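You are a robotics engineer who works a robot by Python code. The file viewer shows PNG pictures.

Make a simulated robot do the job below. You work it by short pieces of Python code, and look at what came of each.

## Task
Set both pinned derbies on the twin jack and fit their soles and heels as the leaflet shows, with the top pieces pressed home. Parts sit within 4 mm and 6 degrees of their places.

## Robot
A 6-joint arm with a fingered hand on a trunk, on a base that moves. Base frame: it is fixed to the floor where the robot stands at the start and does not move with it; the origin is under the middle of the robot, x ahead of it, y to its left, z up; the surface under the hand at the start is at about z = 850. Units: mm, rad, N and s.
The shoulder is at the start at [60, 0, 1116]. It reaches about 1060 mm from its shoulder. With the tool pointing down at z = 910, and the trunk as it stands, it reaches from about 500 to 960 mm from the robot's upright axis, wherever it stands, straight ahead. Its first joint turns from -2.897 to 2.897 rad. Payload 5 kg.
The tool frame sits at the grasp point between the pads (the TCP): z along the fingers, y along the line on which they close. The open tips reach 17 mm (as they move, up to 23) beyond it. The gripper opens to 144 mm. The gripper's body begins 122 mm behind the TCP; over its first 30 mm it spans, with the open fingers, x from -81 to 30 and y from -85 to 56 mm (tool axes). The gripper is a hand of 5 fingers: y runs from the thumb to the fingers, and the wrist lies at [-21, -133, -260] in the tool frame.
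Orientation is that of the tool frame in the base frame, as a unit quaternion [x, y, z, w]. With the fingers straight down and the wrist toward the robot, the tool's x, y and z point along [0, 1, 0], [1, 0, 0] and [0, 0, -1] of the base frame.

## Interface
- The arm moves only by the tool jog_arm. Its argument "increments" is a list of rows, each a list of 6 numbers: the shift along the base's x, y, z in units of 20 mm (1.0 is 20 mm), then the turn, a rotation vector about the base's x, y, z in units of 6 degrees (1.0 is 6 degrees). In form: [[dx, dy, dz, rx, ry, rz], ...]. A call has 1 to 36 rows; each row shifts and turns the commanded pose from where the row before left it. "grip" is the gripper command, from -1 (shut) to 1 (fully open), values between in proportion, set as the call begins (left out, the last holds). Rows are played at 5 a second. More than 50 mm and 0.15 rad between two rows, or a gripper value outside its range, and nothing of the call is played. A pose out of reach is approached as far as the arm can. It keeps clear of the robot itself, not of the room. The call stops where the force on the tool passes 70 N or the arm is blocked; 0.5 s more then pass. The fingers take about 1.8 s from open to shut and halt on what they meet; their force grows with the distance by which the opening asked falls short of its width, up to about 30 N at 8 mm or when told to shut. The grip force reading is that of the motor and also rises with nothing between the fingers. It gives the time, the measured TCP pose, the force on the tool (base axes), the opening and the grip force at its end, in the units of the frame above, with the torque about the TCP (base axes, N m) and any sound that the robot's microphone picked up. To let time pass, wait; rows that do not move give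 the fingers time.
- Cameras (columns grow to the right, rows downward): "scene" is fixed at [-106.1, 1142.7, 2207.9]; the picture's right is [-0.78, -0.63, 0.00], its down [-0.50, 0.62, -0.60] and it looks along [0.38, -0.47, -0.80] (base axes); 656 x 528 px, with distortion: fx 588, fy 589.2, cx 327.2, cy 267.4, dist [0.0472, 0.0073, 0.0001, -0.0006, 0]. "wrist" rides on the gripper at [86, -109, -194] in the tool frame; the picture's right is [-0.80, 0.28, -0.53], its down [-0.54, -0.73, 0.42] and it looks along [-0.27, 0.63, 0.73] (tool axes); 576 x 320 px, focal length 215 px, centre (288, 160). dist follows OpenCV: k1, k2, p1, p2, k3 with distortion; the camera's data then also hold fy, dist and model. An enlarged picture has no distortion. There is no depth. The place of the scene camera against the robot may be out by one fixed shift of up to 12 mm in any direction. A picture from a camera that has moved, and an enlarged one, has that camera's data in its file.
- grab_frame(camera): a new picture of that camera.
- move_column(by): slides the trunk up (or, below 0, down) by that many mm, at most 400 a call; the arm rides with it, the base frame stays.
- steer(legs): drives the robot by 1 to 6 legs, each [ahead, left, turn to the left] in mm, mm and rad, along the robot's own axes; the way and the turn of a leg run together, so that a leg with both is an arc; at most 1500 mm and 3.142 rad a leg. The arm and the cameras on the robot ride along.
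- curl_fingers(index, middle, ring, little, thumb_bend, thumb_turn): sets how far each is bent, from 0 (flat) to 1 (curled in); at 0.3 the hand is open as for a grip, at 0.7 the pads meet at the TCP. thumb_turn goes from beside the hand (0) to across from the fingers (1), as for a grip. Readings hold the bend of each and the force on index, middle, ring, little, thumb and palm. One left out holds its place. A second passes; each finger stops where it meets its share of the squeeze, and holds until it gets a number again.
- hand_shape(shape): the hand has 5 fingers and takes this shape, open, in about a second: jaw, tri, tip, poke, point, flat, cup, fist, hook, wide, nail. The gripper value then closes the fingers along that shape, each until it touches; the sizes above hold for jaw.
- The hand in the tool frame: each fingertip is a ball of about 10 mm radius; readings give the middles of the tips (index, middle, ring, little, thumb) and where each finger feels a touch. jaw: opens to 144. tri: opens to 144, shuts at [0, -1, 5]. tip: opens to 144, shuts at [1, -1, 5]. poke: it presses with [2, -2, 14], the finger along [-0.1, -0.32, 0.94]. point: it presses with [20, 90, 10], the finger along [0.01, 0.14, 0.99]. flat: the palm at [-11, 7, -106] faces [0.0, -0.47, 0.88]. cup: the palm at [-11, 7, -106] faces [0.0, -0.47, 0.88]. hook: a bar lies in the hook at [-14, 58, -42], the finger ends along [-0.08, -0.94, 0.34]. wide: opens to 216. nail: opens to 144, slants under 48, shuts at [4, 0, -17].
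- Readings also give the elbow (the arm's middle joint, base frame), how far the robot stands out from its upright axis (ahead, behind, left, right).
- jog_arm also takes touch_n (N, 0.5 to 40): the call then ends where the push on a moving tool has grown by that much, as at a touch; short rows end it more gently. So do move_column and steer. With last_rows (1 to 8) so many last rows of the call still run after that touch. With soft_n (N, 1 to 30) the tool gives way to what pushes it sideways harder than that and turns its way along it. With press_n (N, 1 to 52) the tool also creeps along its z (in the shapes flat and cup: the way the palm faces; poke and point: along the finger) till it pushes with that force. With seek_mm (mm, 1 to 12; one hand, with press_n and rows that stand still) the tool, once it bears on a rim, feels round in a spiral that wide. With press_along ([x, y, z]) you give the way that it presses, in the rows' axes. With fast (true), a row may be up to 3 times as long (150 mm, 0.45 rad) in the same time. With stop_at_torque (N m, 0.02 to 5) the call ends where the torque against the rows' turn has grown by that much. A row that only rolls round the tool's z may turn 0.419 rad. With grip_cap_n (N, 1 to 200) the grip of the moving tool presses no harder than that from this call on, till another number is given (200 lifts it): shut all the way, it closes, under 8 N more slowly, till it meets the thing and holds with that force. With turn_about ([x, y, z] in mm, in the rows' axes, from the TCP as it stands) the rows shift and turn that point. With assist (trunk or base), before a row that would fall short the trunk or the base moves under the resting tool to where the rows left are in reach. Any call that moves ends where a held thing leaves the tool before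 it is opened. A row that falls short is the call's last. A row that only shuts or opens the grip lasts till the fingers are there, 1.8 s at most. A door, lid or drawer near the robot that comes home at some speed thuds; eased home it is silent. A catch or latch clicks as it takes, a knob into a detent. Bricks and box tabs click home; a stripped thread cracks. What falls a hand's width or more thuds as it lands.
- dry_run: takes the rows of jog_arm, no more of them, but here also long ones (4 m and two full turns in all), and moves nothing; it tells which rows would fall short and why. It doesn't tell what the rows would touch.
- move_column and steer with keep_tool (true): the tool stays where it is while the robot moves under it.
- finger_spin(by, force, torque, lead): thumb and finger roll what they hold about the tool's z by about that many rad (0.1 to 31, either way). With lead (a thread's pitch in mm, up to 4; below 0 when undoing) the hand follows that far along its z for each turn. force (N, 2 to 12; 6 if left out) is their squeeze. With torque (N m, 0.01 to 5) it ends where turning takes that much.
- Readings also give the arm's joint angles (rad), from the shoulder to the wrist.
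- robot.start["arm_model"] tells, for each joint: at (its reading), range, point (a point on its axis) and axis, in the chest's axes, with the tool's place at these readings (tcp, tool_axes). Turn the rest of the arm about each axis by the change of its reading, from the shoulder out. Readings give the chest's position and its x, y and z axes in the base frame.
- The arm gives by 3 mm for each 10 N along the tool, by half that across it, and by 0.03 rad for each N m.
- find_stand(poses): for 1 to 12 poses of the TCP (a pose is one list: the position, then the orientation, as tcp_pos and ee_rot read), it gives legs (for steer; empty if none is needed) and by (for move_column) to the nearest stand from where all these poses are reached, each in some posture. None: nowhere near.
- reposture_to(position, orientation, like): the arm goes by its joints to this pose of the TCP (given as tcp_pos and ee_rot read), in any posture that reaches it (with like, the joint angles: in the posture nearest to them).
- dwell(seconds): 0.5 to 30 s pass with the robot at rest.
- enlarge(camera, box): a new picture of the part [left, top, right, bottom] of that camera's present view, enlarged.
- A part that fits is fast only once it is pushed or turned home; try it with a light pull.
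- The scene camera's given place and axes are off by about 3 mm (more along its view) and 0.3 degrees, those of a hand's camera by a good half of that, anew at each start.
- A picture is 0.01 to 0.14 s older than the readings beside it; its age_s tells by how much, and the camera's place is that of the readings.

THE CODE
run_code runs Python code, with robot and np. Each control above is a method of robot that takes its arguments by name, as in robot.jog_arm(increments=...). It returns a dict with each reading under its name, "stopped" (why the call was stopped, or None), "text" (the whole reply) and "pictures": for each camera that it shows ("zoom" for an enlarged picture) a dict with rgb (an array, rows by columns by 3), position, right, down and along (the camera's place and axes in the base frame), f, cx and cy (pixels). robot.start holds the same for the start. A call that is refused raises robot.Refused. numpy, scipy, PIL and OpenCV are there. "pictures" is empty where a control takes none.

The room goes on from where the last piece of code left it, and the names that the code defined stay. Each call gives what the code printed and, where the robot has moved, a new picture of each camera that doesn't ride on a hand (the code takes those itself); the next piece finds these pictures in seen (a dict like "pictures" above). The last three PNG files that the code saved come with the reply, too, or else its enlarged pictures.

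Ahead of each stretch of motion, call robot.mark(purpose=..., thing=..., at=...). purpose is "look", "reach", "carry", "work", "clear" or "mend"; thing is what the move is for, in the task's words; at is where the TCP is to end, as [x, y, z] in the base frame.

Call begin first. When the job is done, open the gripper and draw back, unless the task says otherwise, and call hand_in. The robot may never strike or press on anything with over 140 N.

Request:
begin()

```text
The code runs in /workdir/runs/start0.
clock: 0.0
tcp_pos: [484.6, 238.6, 1176.7]
ee_rot: [0.708, 0.707, 0.0, 0.0]
wrist_force: [-0.2, -0.4, -0.2]
torque: [-0.02, 0.0, 0.01]
opening: 143.7
grasp_force: 0.1
shape: jaw
bend: [0.3, 0.3, 0.3, 0.3, 0.3, 0.97]
finger forces: [0.0, 0.0, 0.1, 0.0, 0.0, 0.0]
fingertips: [[9.2, 80.7, 4.6], [-15.6, 82.5, 5.5], [-39.3, 83.4, -0.1], [-61.0, 80.5, -25.9], [0.2, -83.2, 3.3]]
joint angles: [-0.642, -0.251, 0.0, 1.991, -0.759, 1.07, 0.552]
elbow: [20.4, -30.9, 1467.9]
trunk travel left (down, up): [-525.0, 65.0]
robot x, y, heading: [-0.4, 3.1, 0.002]
stands out: [591.0, 319.0, 344.0, 319.0]
chest position: [1.3, 2.1, 1116.1]
chest axes: [[1.0, 0.0, -0.0003], [0.0, 1.0, -0.0009], [0.0003, 0.0009, 1.0]]
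at 0 s; pictures: scene
```

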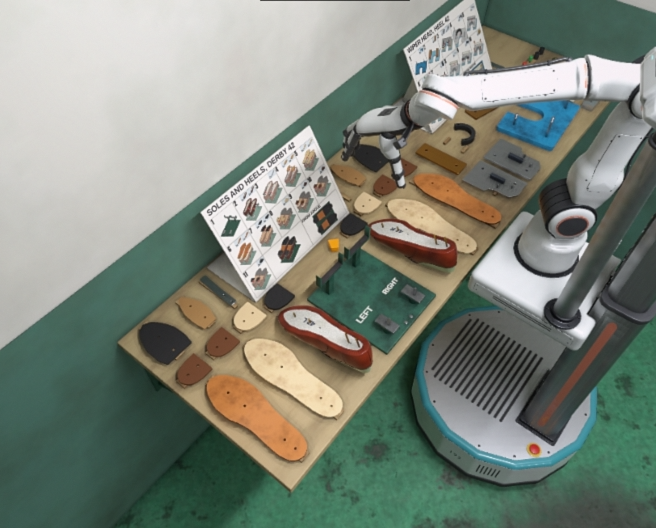

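```python
from PIL import Image
import os
print(robot.start.keys())
print(robot.start['arm_model'])
def sv(p,name,scale=1):
    im=Image.fromarray(p['rgb'])
    if scale!=1: im=im.resize((int(im.width*scale),int(im.height*scale)),Image.LANCZOS)
    im.save(name)
r=robot.enlarge(camera='scene',box=[195,120,355,305])
print(r['text']); z=r['pictures']['zoom']; print({k:v for k,v in z.items() if k!='rgb'}, z['rgb'].shape)
sv(z,'leaf.png')
r=robot.grab_frame(camera='wrist'); print(r['text']); w=r['pictures']['wrist']; sv(w,'w0.png',2)
print({k:v for k,v in w.items() if k!='rgb'})
```

```text
dict_keys(['stopped', 'text', 'clock', 'tcp_pos', 'ee_rot', 'wrist_force', 'torque', 'opening', 'grasp_force', 'shape', 'bend', 'finger forces', 'fingertips', 'joint angles', 'elbow', 'trunk travel left (down, up)', 'robot x, y, heading', 'stands out', 'chest position', 'chest axes', 'pictures', 'arm_model'])
{'at': [-0.64158, -0.25045, 0.0, 1.99107, -0.75939, 1.06971, 0.55117], 'range': [[-2.86234, 2.86234], [-1.46608, 2.05949], [0.0, 0.0], [0.03491, 2.56563], [-2.86234, 2.86234], [-2.86234, 2.86234], [-3.00197, 3.00197]], 'point': [[59.7, -0.8, -171.4], [59.6, -1.0, 0.3], [38.5, -16.8, 103.0], [19.7, -31.0, 352.6], [128.6, 50.3, 369.1], [348.9, 214.9, 322.2], [391.1, 215.0, 266.3]], 'axis': [[0.0003, 0.0009, -1.0], [-0.5984, 0.8012, 0.0005], [0.0, 0.0, 0.0], [-0.5984, 0.8012, 0.0005], [0.7897, 0.59, -0.1682], [-0.0613, 0.7384, -0.6715], [0.6019, 0.0011, -0.7985]], 'slides': [False, False, False, False, False, False, False], 'tcp': [482.3, 236.6, 62.0], 'tool_axes': [[-0.0003, 1.0, 0.0012], [1.0, 0.0003, 0.0002], [0.0002, 0.0012, -1.0]]}
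2.86 times; it has an f, cx and cy of its own
{'position': array([-106.1, 1142.7, 2207.9]), 'right': array([-0.7791, -0.627 ,  0.    ]), 'down': array([-0.5003,  0.6216, -0.6027]), 'along': array([ 0.3779, -0.4696, -0.798 ]), 'f': 1683.3, 'cx': 476.8, 'cy': 419.9, 'age_s': 0.066} (527, 656, 3)
taken
{'position': array([ 374.7,  325.8, 1371.3]), 'right': array([ 0.2845, -0.7954,  0.5351]), 'down': array([-0.7257, -0.5434, -0.422 ]), 'along': array([ 0.6264, -0.2683, -0.7319]), 'f': 215.2, 'cx': 288.0, 'cy': 160.0, 'age_s': 0.021}
at 0 s; pictures: leaf.png, w0.png
```

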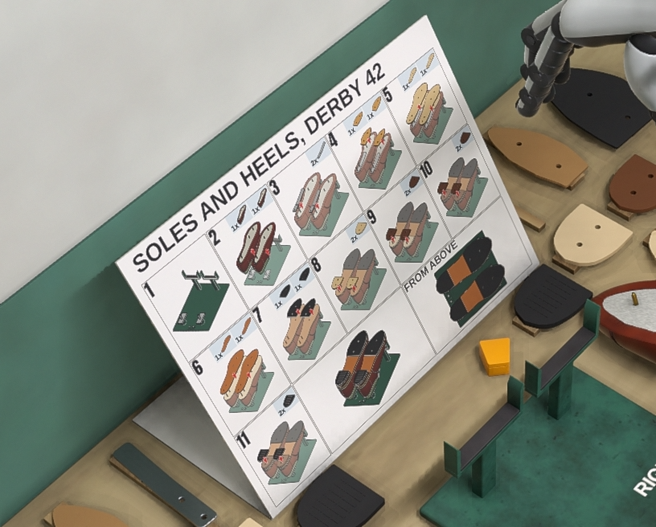

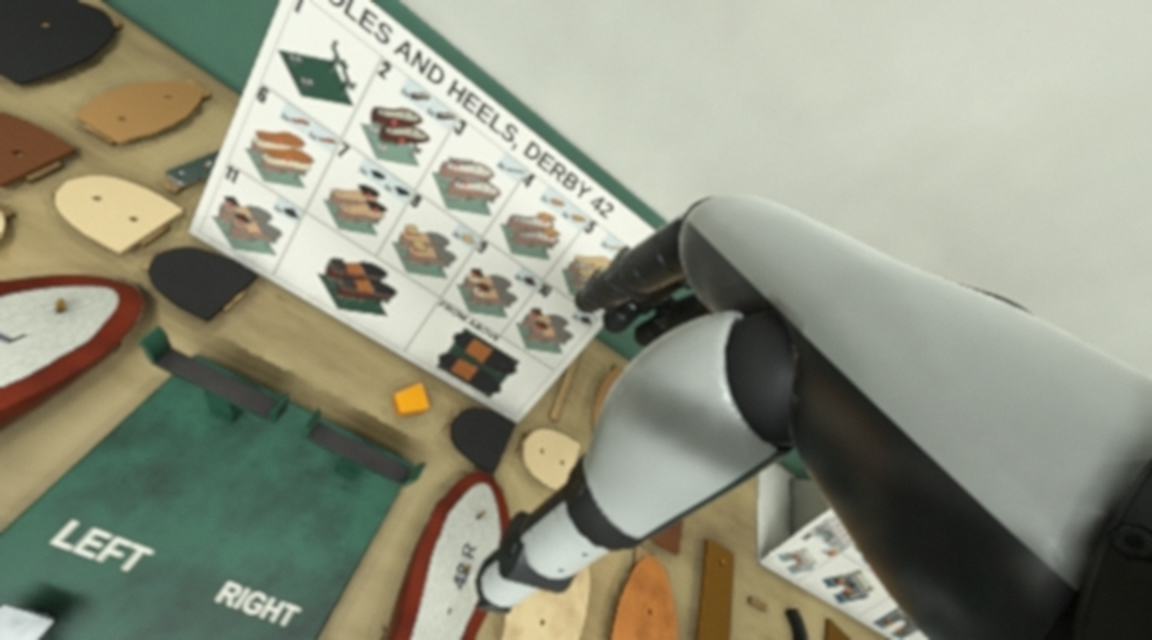

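```python
def zoom(box,name,cam='scene',scale=1.5):
    r=robot.enlarge(camera=cam,box=box); z=r['pictures']['zoom']; sv(z,name,scale); return z
z1=zoom([200,165,290,240],'a.png')
z2=zoom([255,130,345,205],'b.png')
z3=zoom([225,215,325,300],'c.png')
```

```text
at 0 s; pictures: a.png, b.png, c.png
```

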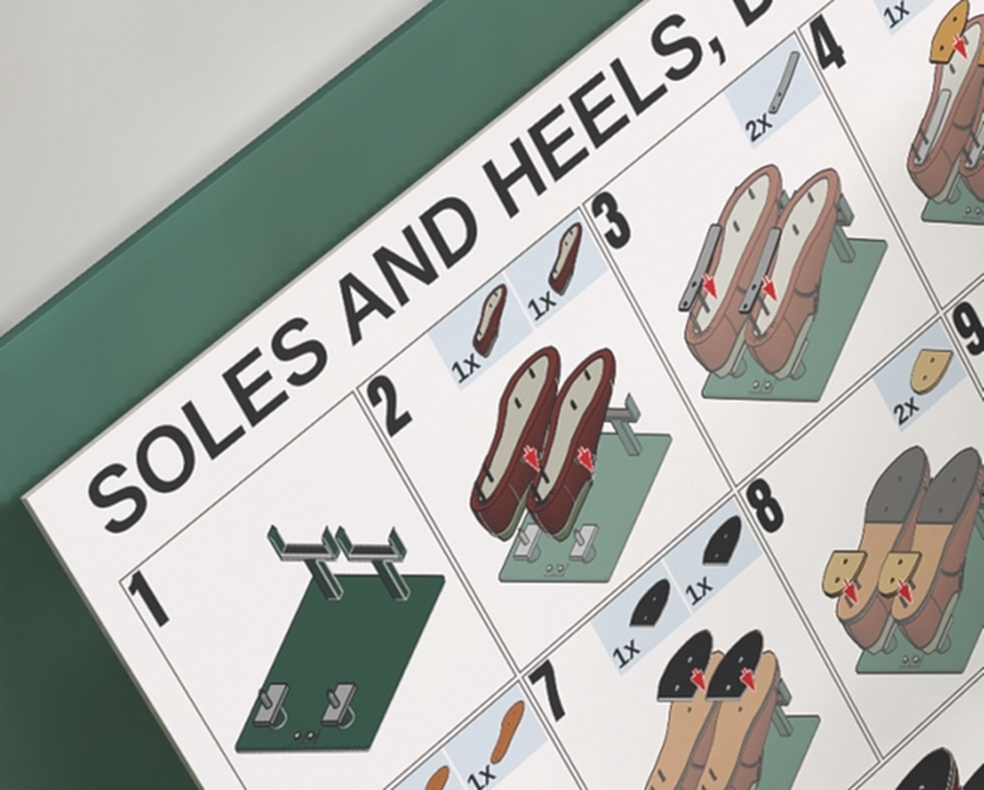

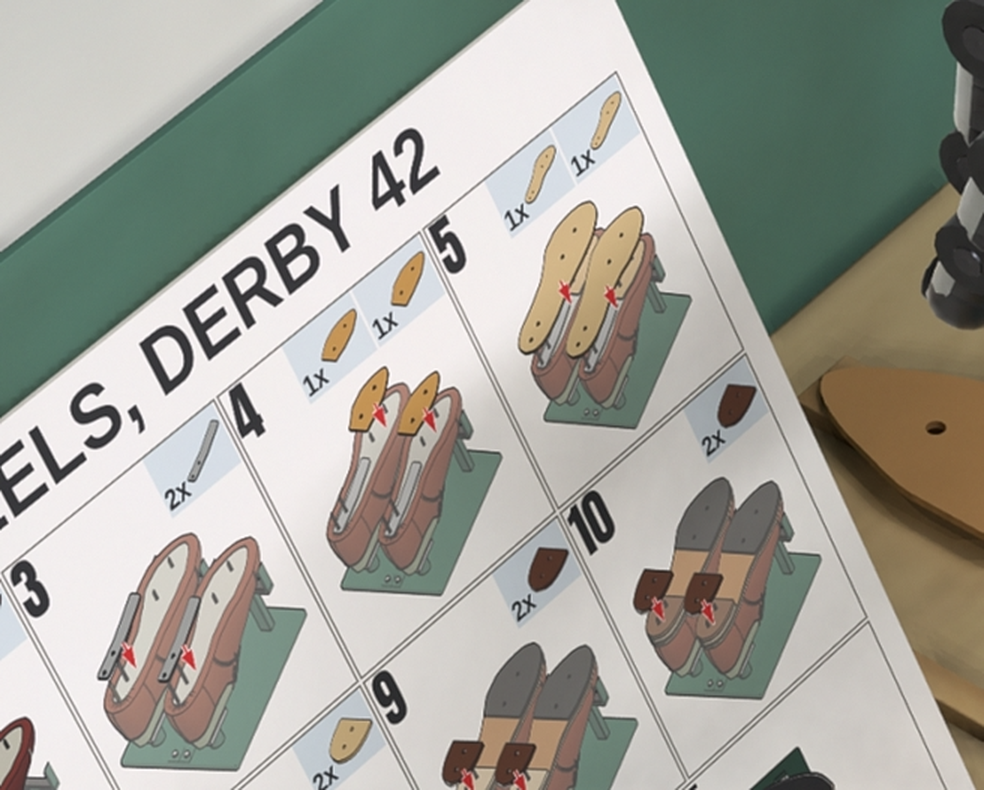

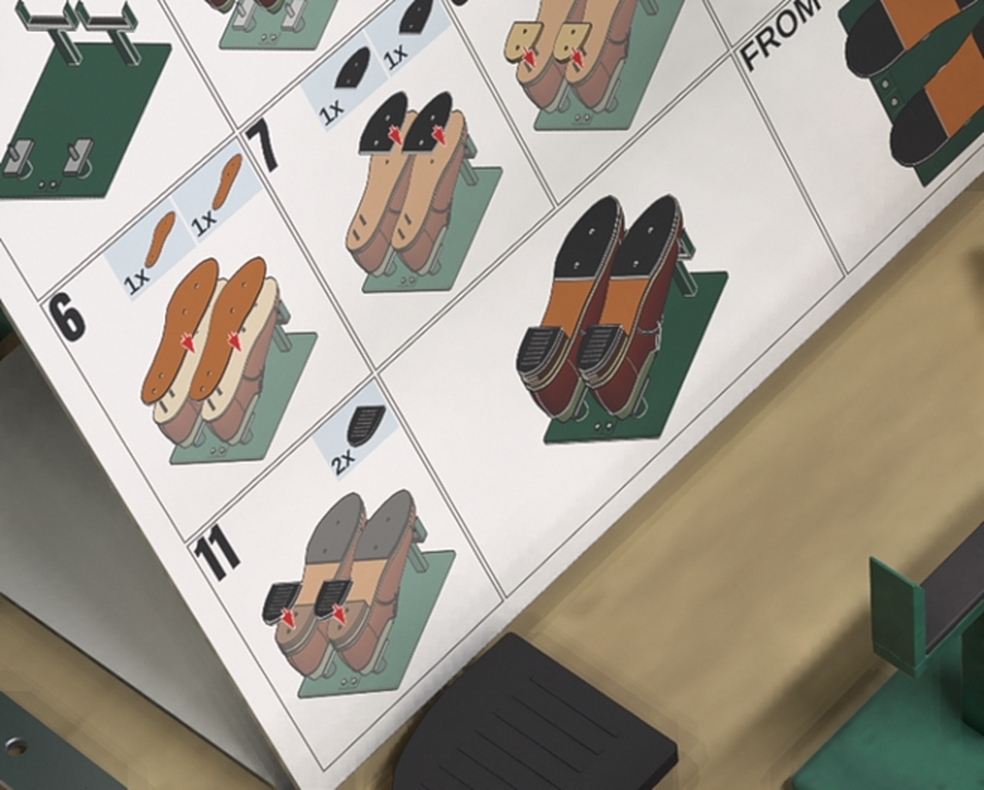

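```python
z4=zoom([115,260,315,420],'a.png')
z5=zoom([270,220,470,380],'b.png')
z6=zoom([320,120,520,280],'c.png')
```

```text
at 0 s; pictures: a.png, b.png, c.png
```

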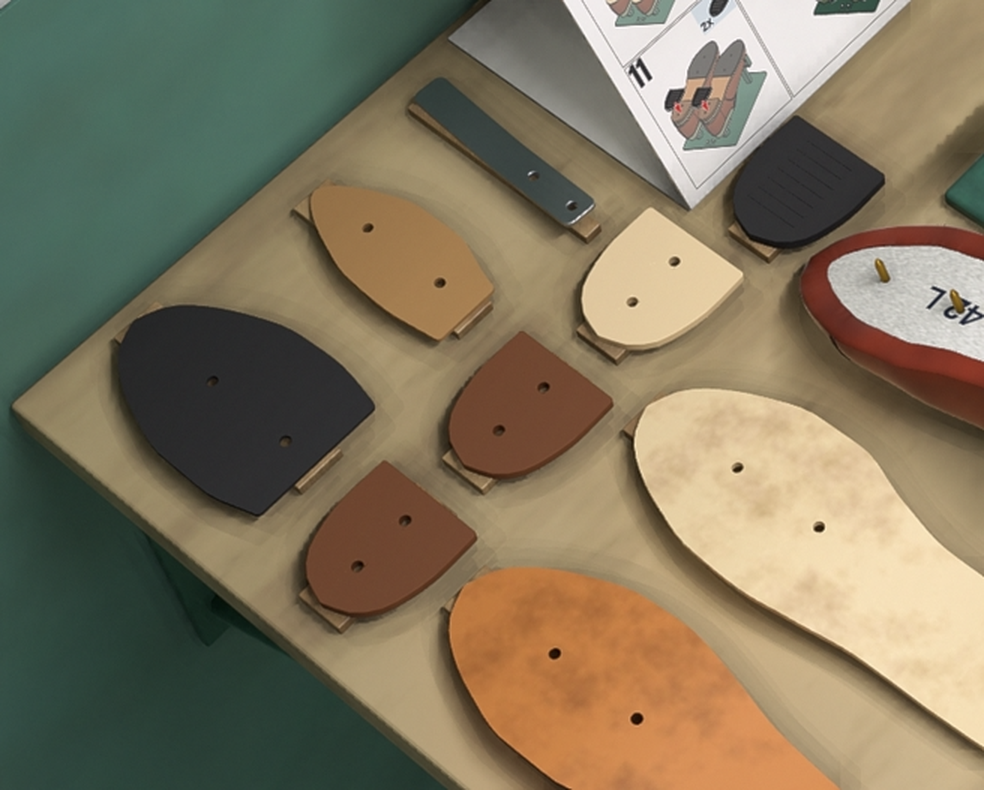

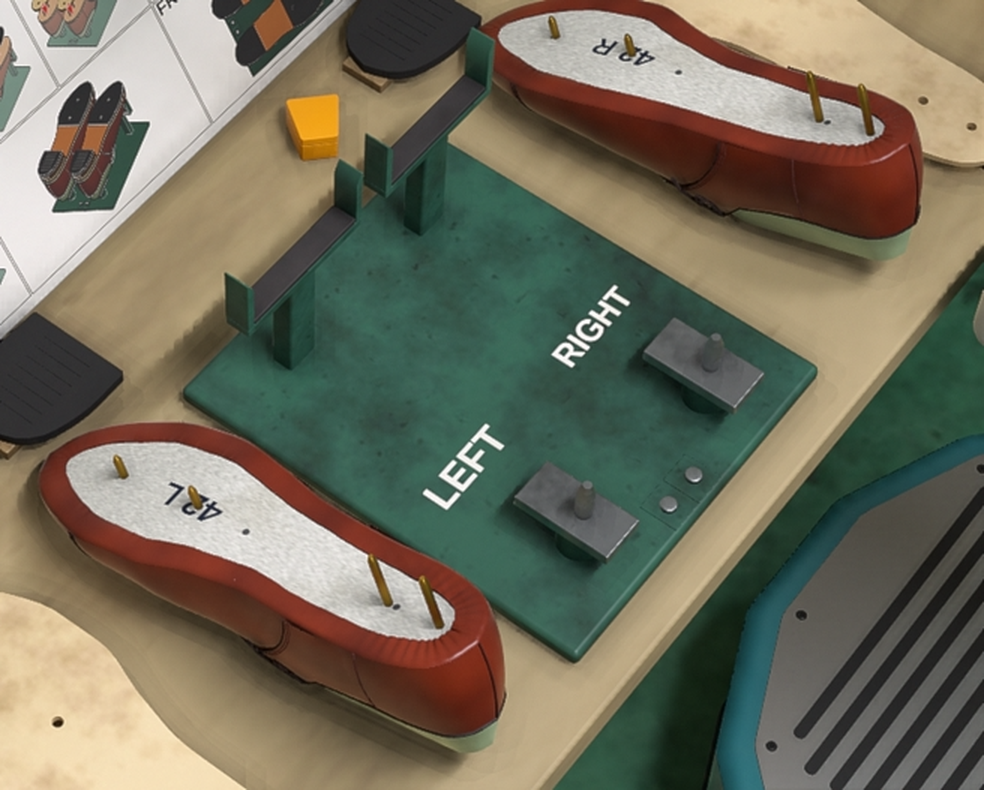

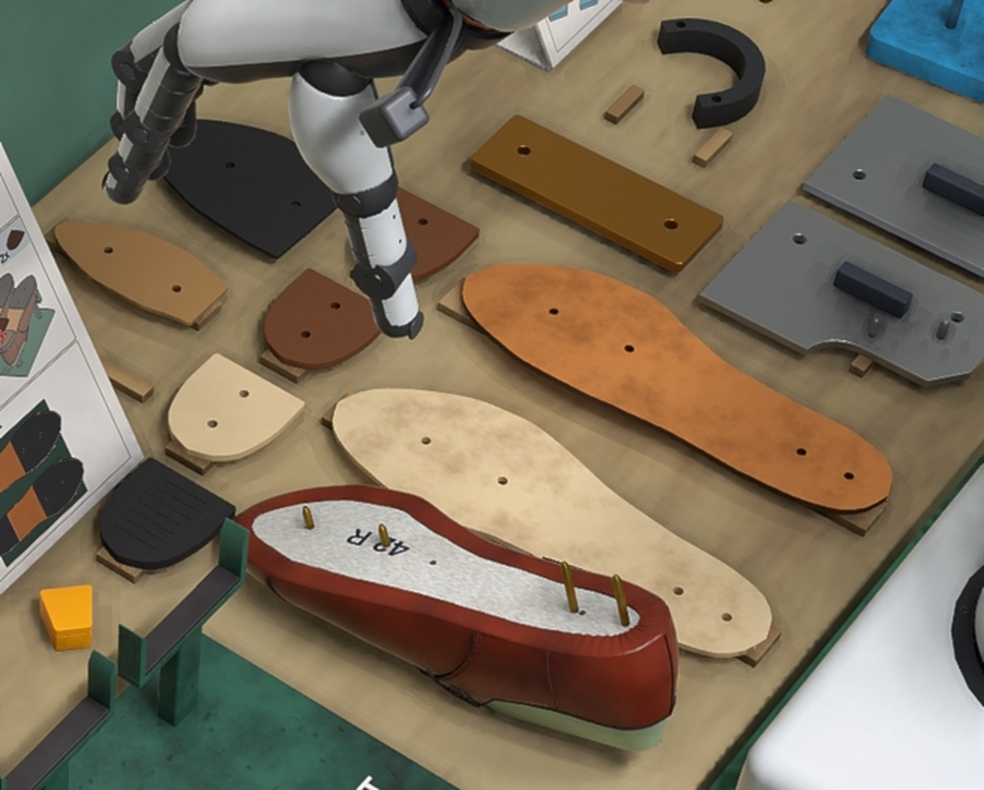

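```python
z7=zoom([430,20,630,200],'a.png')
z8=zoom([310,130,410,230],'b.png')
z9=zoom([190,320,360,500],'c.png')
```

```text
at 0 s; pictures: a.png, b.png, c.png
```

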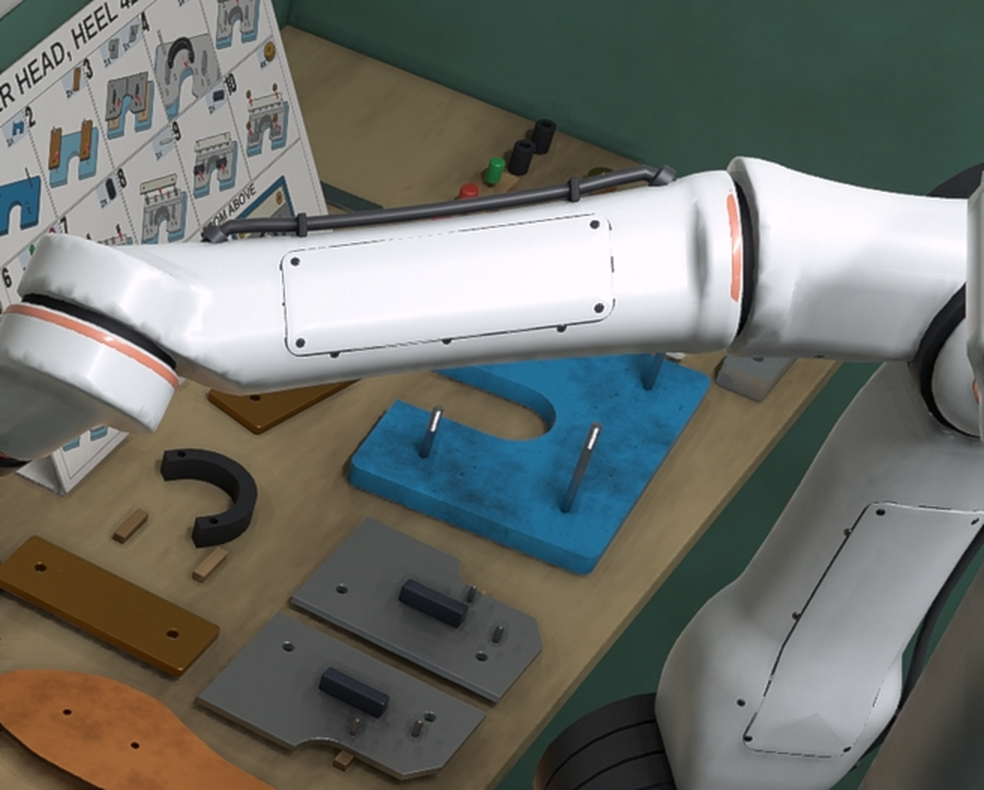

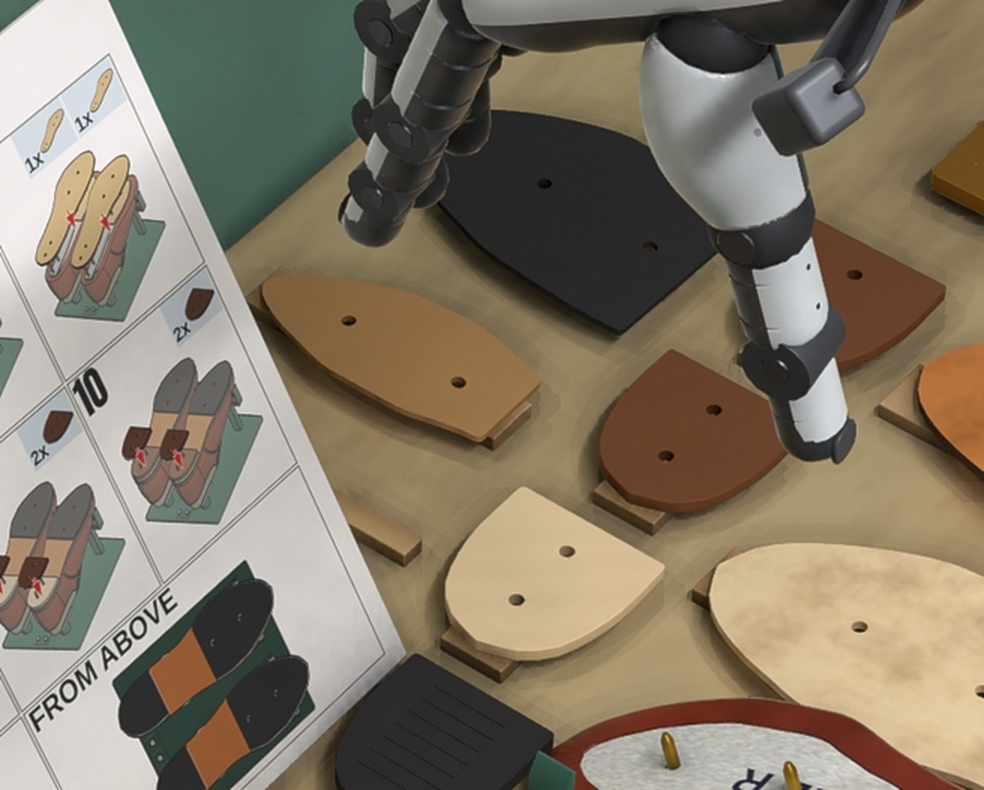

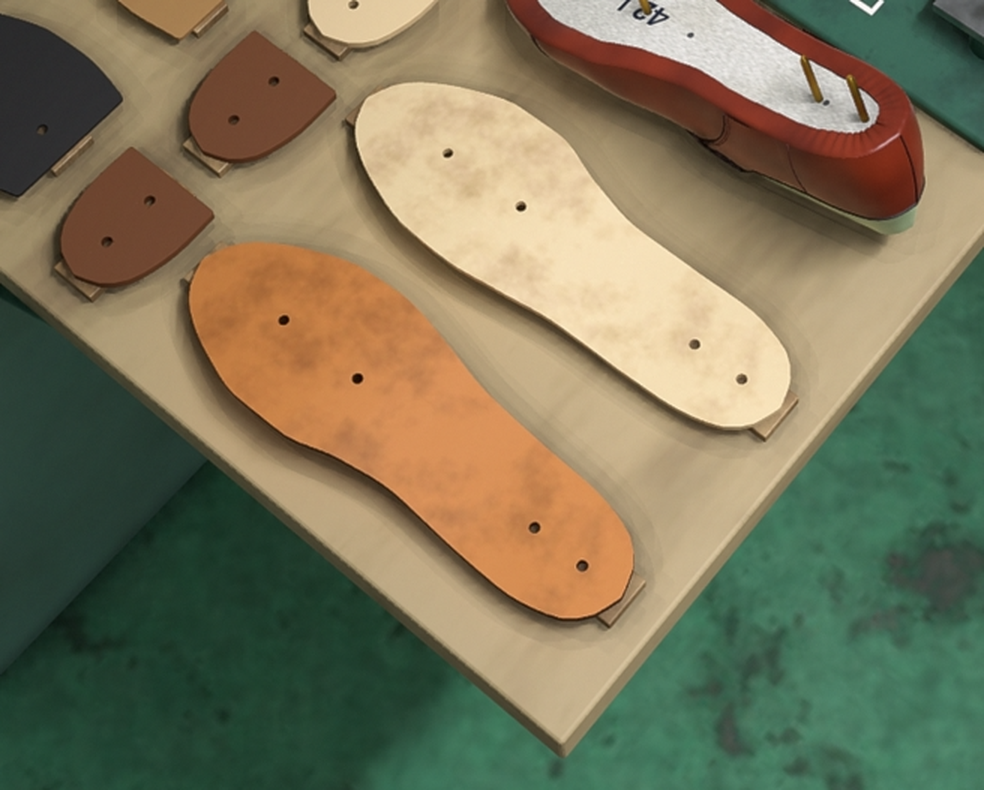

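```python
za=zoom([225,150,345,250],'a.png',cam='wrist')
zb=zoom([0,0,200,180],'b.png',cam='wrist')
zc=zoom([185,230,285,310],'c.png')
```

```text
at 0 s; pictures: a.png, b.png, c.png
```

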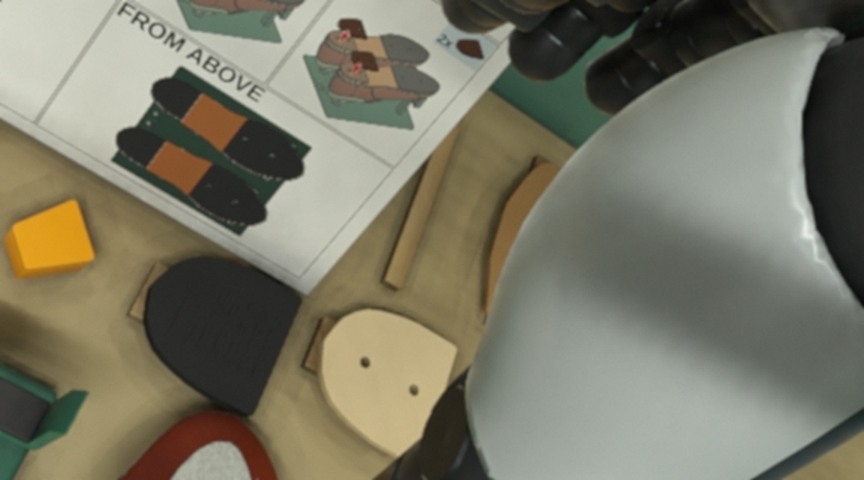

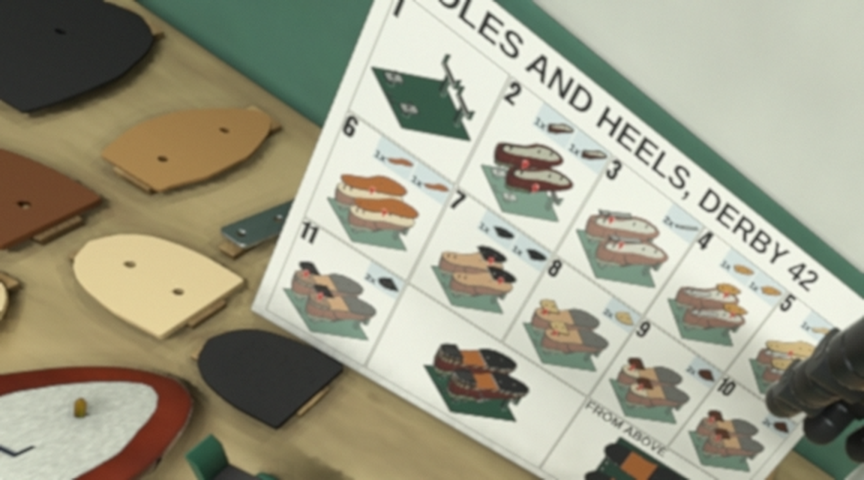

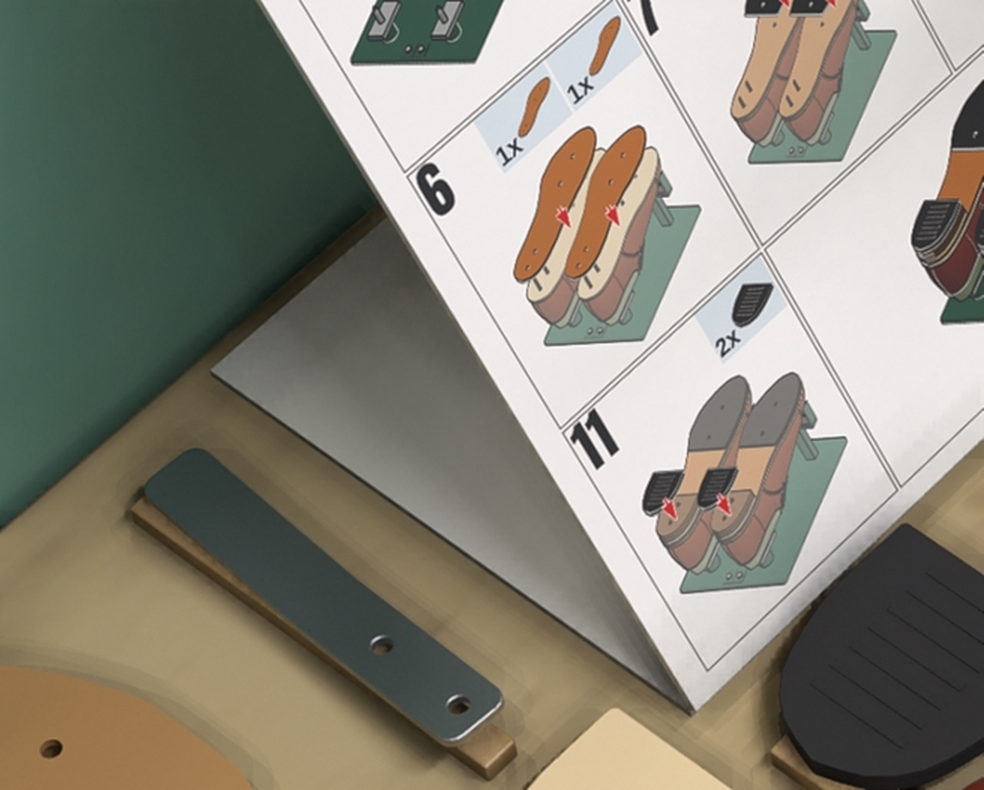

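```python
za=zoom([475,35,555,100],'a.png')
zb=zoom([305,215,385,280],'b.png')
zc=zoom([395,0,505,100],'c.png')
```

```text
at 0 s; pictures: a.png, b.png, c.png
```

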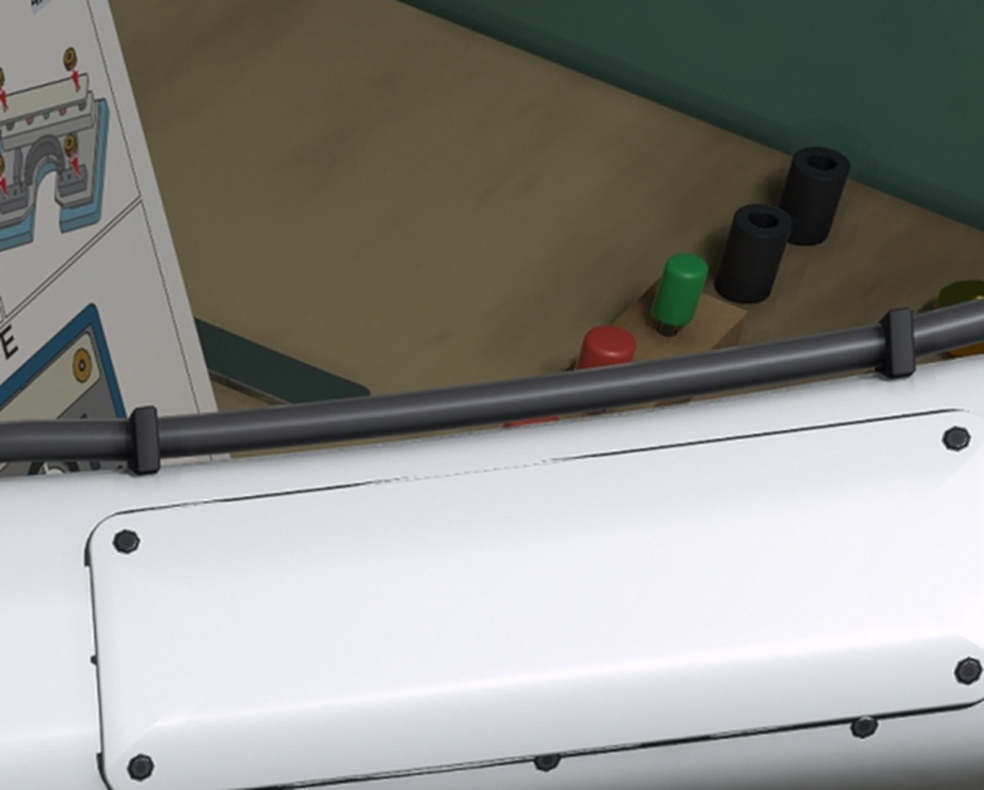

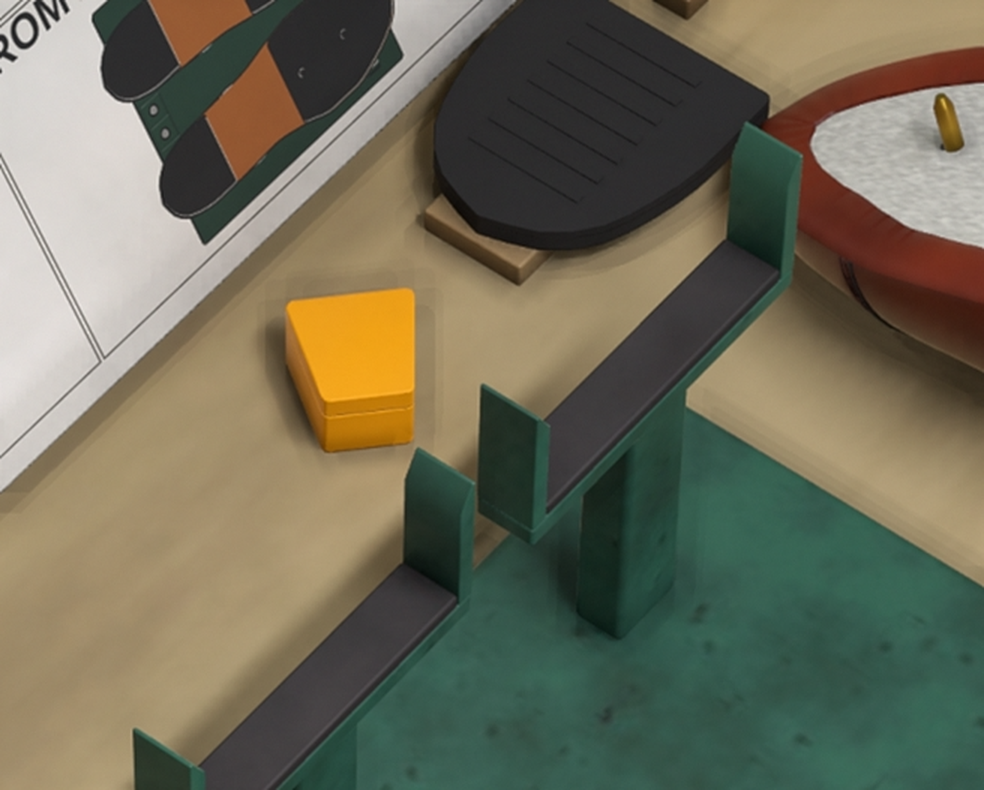

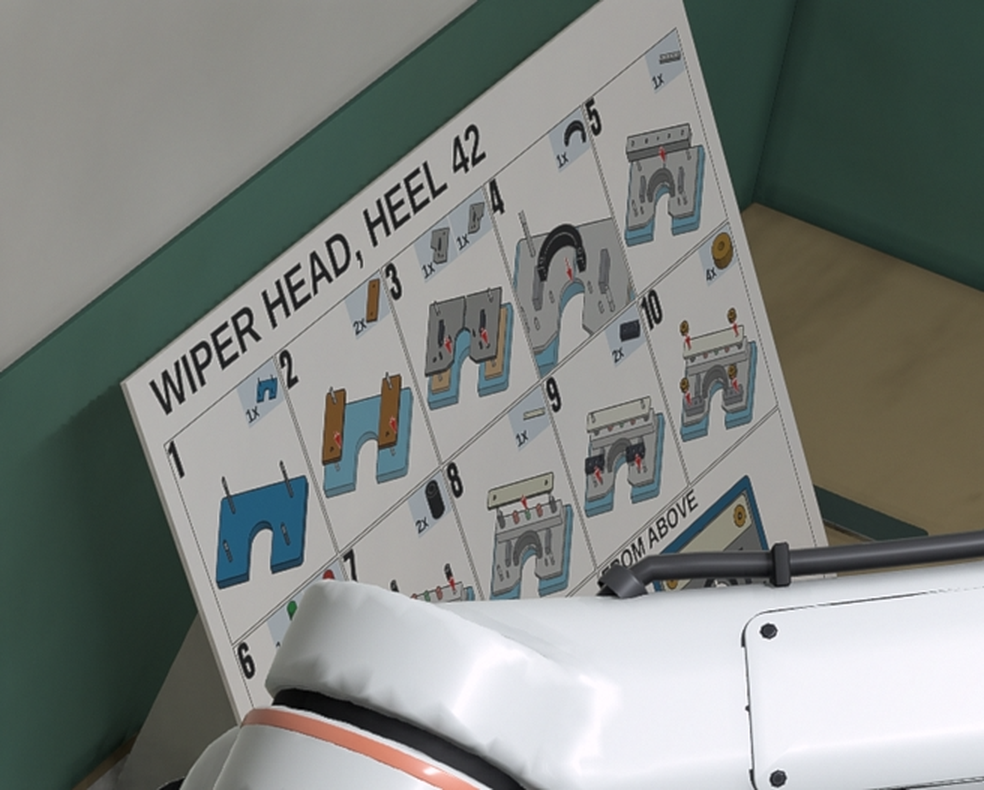

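```python
import cv2
from scipy.spatial.transform import Rotation as Rot
def axes(p):
    R=np.array([p['right'],p['down'],p['along']],float)
    U,S,Vt=np.linalg.svd(R); return U@Vt
def ray(p,u,v):
    R=axes(p)
    if 'dist' in p:
        K=np.array([[p['f'],0,p['cx']],[0,p.get('fy',p['f']),p['cy']],[0,0,1]])
        x,y=cv2.undistortPoints(np.array([[[u,v]]],float),K,np.array(p['dist']))[0,0]
    else:
        x=(u-p['cx'])/p['f']; y=(v-p['cy'])/p['f']
    d=R.T@np.array([x,y,1.]); return np.array(p['position'],float),d/np.linalg.norm(d)
def onz(p,u,v,z):
    o,d=ray(p,u,v); return o+d*(z-o[2])/d[2]
def proj(p,P):
    P=np.atleast_2d(np.array(P,float)); R=axes(p); c=(P-p['position'])@R.T
    x=c[:,0]/c[:,2]; y=c[:,1]/c[:,2]
    if 'dist' in p:
        k1,k2,p1,p2,k3=p['dist']; r2=x*x+y*y; g=1+k1*r2+k2*r2**2+k3*r2**3
        x,y=x*g+2*p1*x*y+p2*(r2+2*x*x), y*g+p1*(r2+2*y*y)+2*p2*x*y
    return np.stack([x*p['f']+p['cx'],y*p.get('fy',p['f'])+p['cy']],1)
def tri(rays):
    A=np.zeros((3,3));b=np.zeros(3)
    for o,d in rays:
        M=np.eye(3)-np.outer(d,d);A+=M;b+=M@o
    P=np.linalg.solve(A,b)
    return P,[round(float(np.linalg.norm(np.cross(P-o,d))),2) for o,d in rays]
def topview(p,xr,yr,z,s=1.0,grid=50):
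    # image up = +x, left = +y
    xs=np.arange(xr[1],xr[0],-1/s); ys=np.arange(yr[1],yr[0],-1/s)
    X,Y=np.meshgrid(xs,ys,indexing='ij')
    uv=proj(p,np.stack([X.ravel(),Y.ravel(),np.full(X.size,z)],1)).reshape(*X.shape,2).astype(np.float32)
    im=cv2.remap(np.ascontiguousarray(p['rgb']),uv[...,0],uv[...,1],cv2.INTER_CUBIC)
    if grid:
        ov=im.copy()
        for x in range(int(np.ceil(xr[0]/grid)*grid),int(xr[1]),grid):
            r=int(round((xr[1]-x)*s)); cv2.line(ov,(0,r),(im.shape[1],r),(0,255,255),1); cv2.putText(im,str(x),(2,r-2),0,0.4,(255,255,0),1);cv2.putText(ov,str(x),(2,r-2),0,0.4,(255,255,0),1)
        for y in range(int(np.ceil(yr[0]/grid)*grid),int(yr[1]),grid):
            c=int(round((yr[1]-y)*s)); cv2.line(ov,(c,0),(c,im.shape[0]),(0,255,255),1); cv2.putText(im,str(y),(c+2,12),0,0.4,(255,255,0),1);cv2.putText(ov,str(y),(c+2,12),0,0.4,(255,255,0),1)
        im=cv2.addWeighted(im,0.7,ov,0.3,0)
    return im
S0=robot.start['pictures']['scene']; print({k:v for k,v in S0.items() if k!='rgb'})
Image.fromarray(topview(S0,(200,1100),(-1100,1100),850,0.7,100)).save('a.png')
np.set_printoptions(precision=1,suppress=True)
```

```text
{'position': array([-106.1, 1142.7, 2207.9]), 'right': array([-0.7791, -0.627 ,  0.    ]), 'down': array([-0.5003,  0.6216, -0.6027]), 'along': array([ 0.3779, -0.4696, -0.798 ]), 'f': 588.0, 'cx': 327.2, 'cy': 267.4, 'fy': 589.2, 'dist': array([ 0.0472,  0.0073,  0.0001, -0.0006,  0.    ]), 'model': 'radial', 'age_s': 0.066}
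at 0 s; pictures: a.png
```

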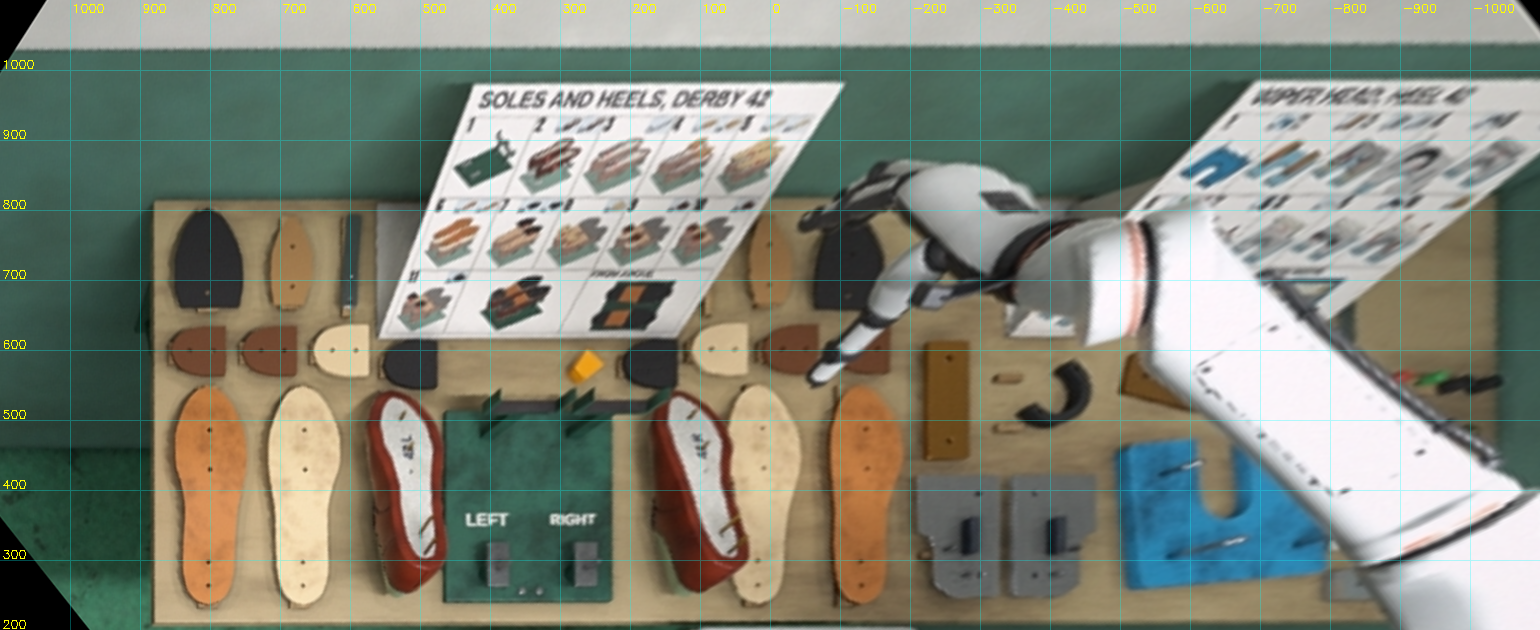

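```python
def mosaic(box,cam='scene',step=(100,80)):
    out=[]
    W,H=(109,88) if cam=='scene' else (96,53)
    if cam!='scene': step=(88,46)
    mx,my=(656,528) if cam=='scene' else (576,320)
    x=box[0]
    while True:
        y=box[1]
        while True:
            x0=min(x,mx-W);y0=min(y,my-H)
            out.append(robot.enlarge(camera=cam,box=[x0,y0,x0+W,y0+H])['pictures']['zoom'])
            if y+H>=box[3]:break
            y+=step[1]
        if x+W>=box[2]:break
        x+=step[0]
    return out
def render(ps,P):
    # P: (h,w,3) points
    h,w=P.shape[:2]; im=np.zeros((h,w,3),np.uint8); best=np.zeros((h,w))
    for p in ps:
        uv=proj(p,P.reshape(-1,3)).reshape(h,w,2).astype(np.float32)
        H,W=p['rgb'].shape[:2]
        m=np.minimum(np.minimum(uv[...,0],W-1-uv[...,0]),np.minimum(uv[...,1],H-1-uv[...,1]))
        sel=m>best
        if not sel.any(): continue
        t=cv2.remap(np.ascontiguousarray(p['rgb']),uv[...,0],uv[...,1],cv2.INTER_CUBIC)
        im[sel]=t[sel];best[sel]=m[sel]
    return im
def top(ps,xr,yr,z,s=2.0,grid=20):
    if isinstance(ps,dict): ps=[ps]
    xs=xr[1]-np.arange(int((xr[1]-xr[0])*s))/s; ys=yr[1]-np.arange(int((yr[1]-yr[0])*s))/s
    X,Y=np.meshgrid(xs,ys,indexing='ij')
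    im=render(ps,np.stack([X,Y,np.full(X.shape,float(z))],-1))
    if grid:
        ov=im.copy();tx=[]
        for x in range(int(np.ceil(xr[0]/grid)*grid),int(xr[1]),grid):
            r=int(round((xr[1]-x)*s)); cv2.line(ov,(0,r),(im.shape[1],r),(0,255,255),1); tx.append((str(x),(2,r-2)))
        for y in range(int(np.ceil(yr[0]/grid)*grid),int(yr[1]),grid):
            c=int(round((yr[1]-y)*s)); cv2.line(ov,(c,0),(c,im.shape[0]),(0,255,255),1); tx.append((str(y),(c+2,12)))
        im=cv2.addWeighted(im,0.8,ov,0.2,0)
        for t,q in tx: cv2.putText(im,t,q,0,0.4,(255,255,0),1)
    return im
import time
t=time.time()
M0=mosaic([115,130,520,480]); print(len(M0),time.time()-t, M0[0]['f'],M0[0]['rgb'].shape)
W0=mosaic([0,0,400,320],'wrist'); print(len(W0),time.time()-t,W0[0]['f'],W0[0]['rgb'].shape)
Image.fromarray(top(M0,(210,830),(440,890),862,2)).save('a.png')
Image.fromarray(top(M0,(210,830),(-210,240),862,2)).save('b.png')
Image.fromarray(top(W0,(400,830),(-100,890),862,1.5,50)).save('c.png')
print(robot.dwell.__doc__)
```

```text
20 17.2057044506073 3539.9 (527, 656, 3)
35 34.36180806159973 1291.3 (320, 576, 3)
None
at 0 s; pictures: a.png, b.png, c.png
```

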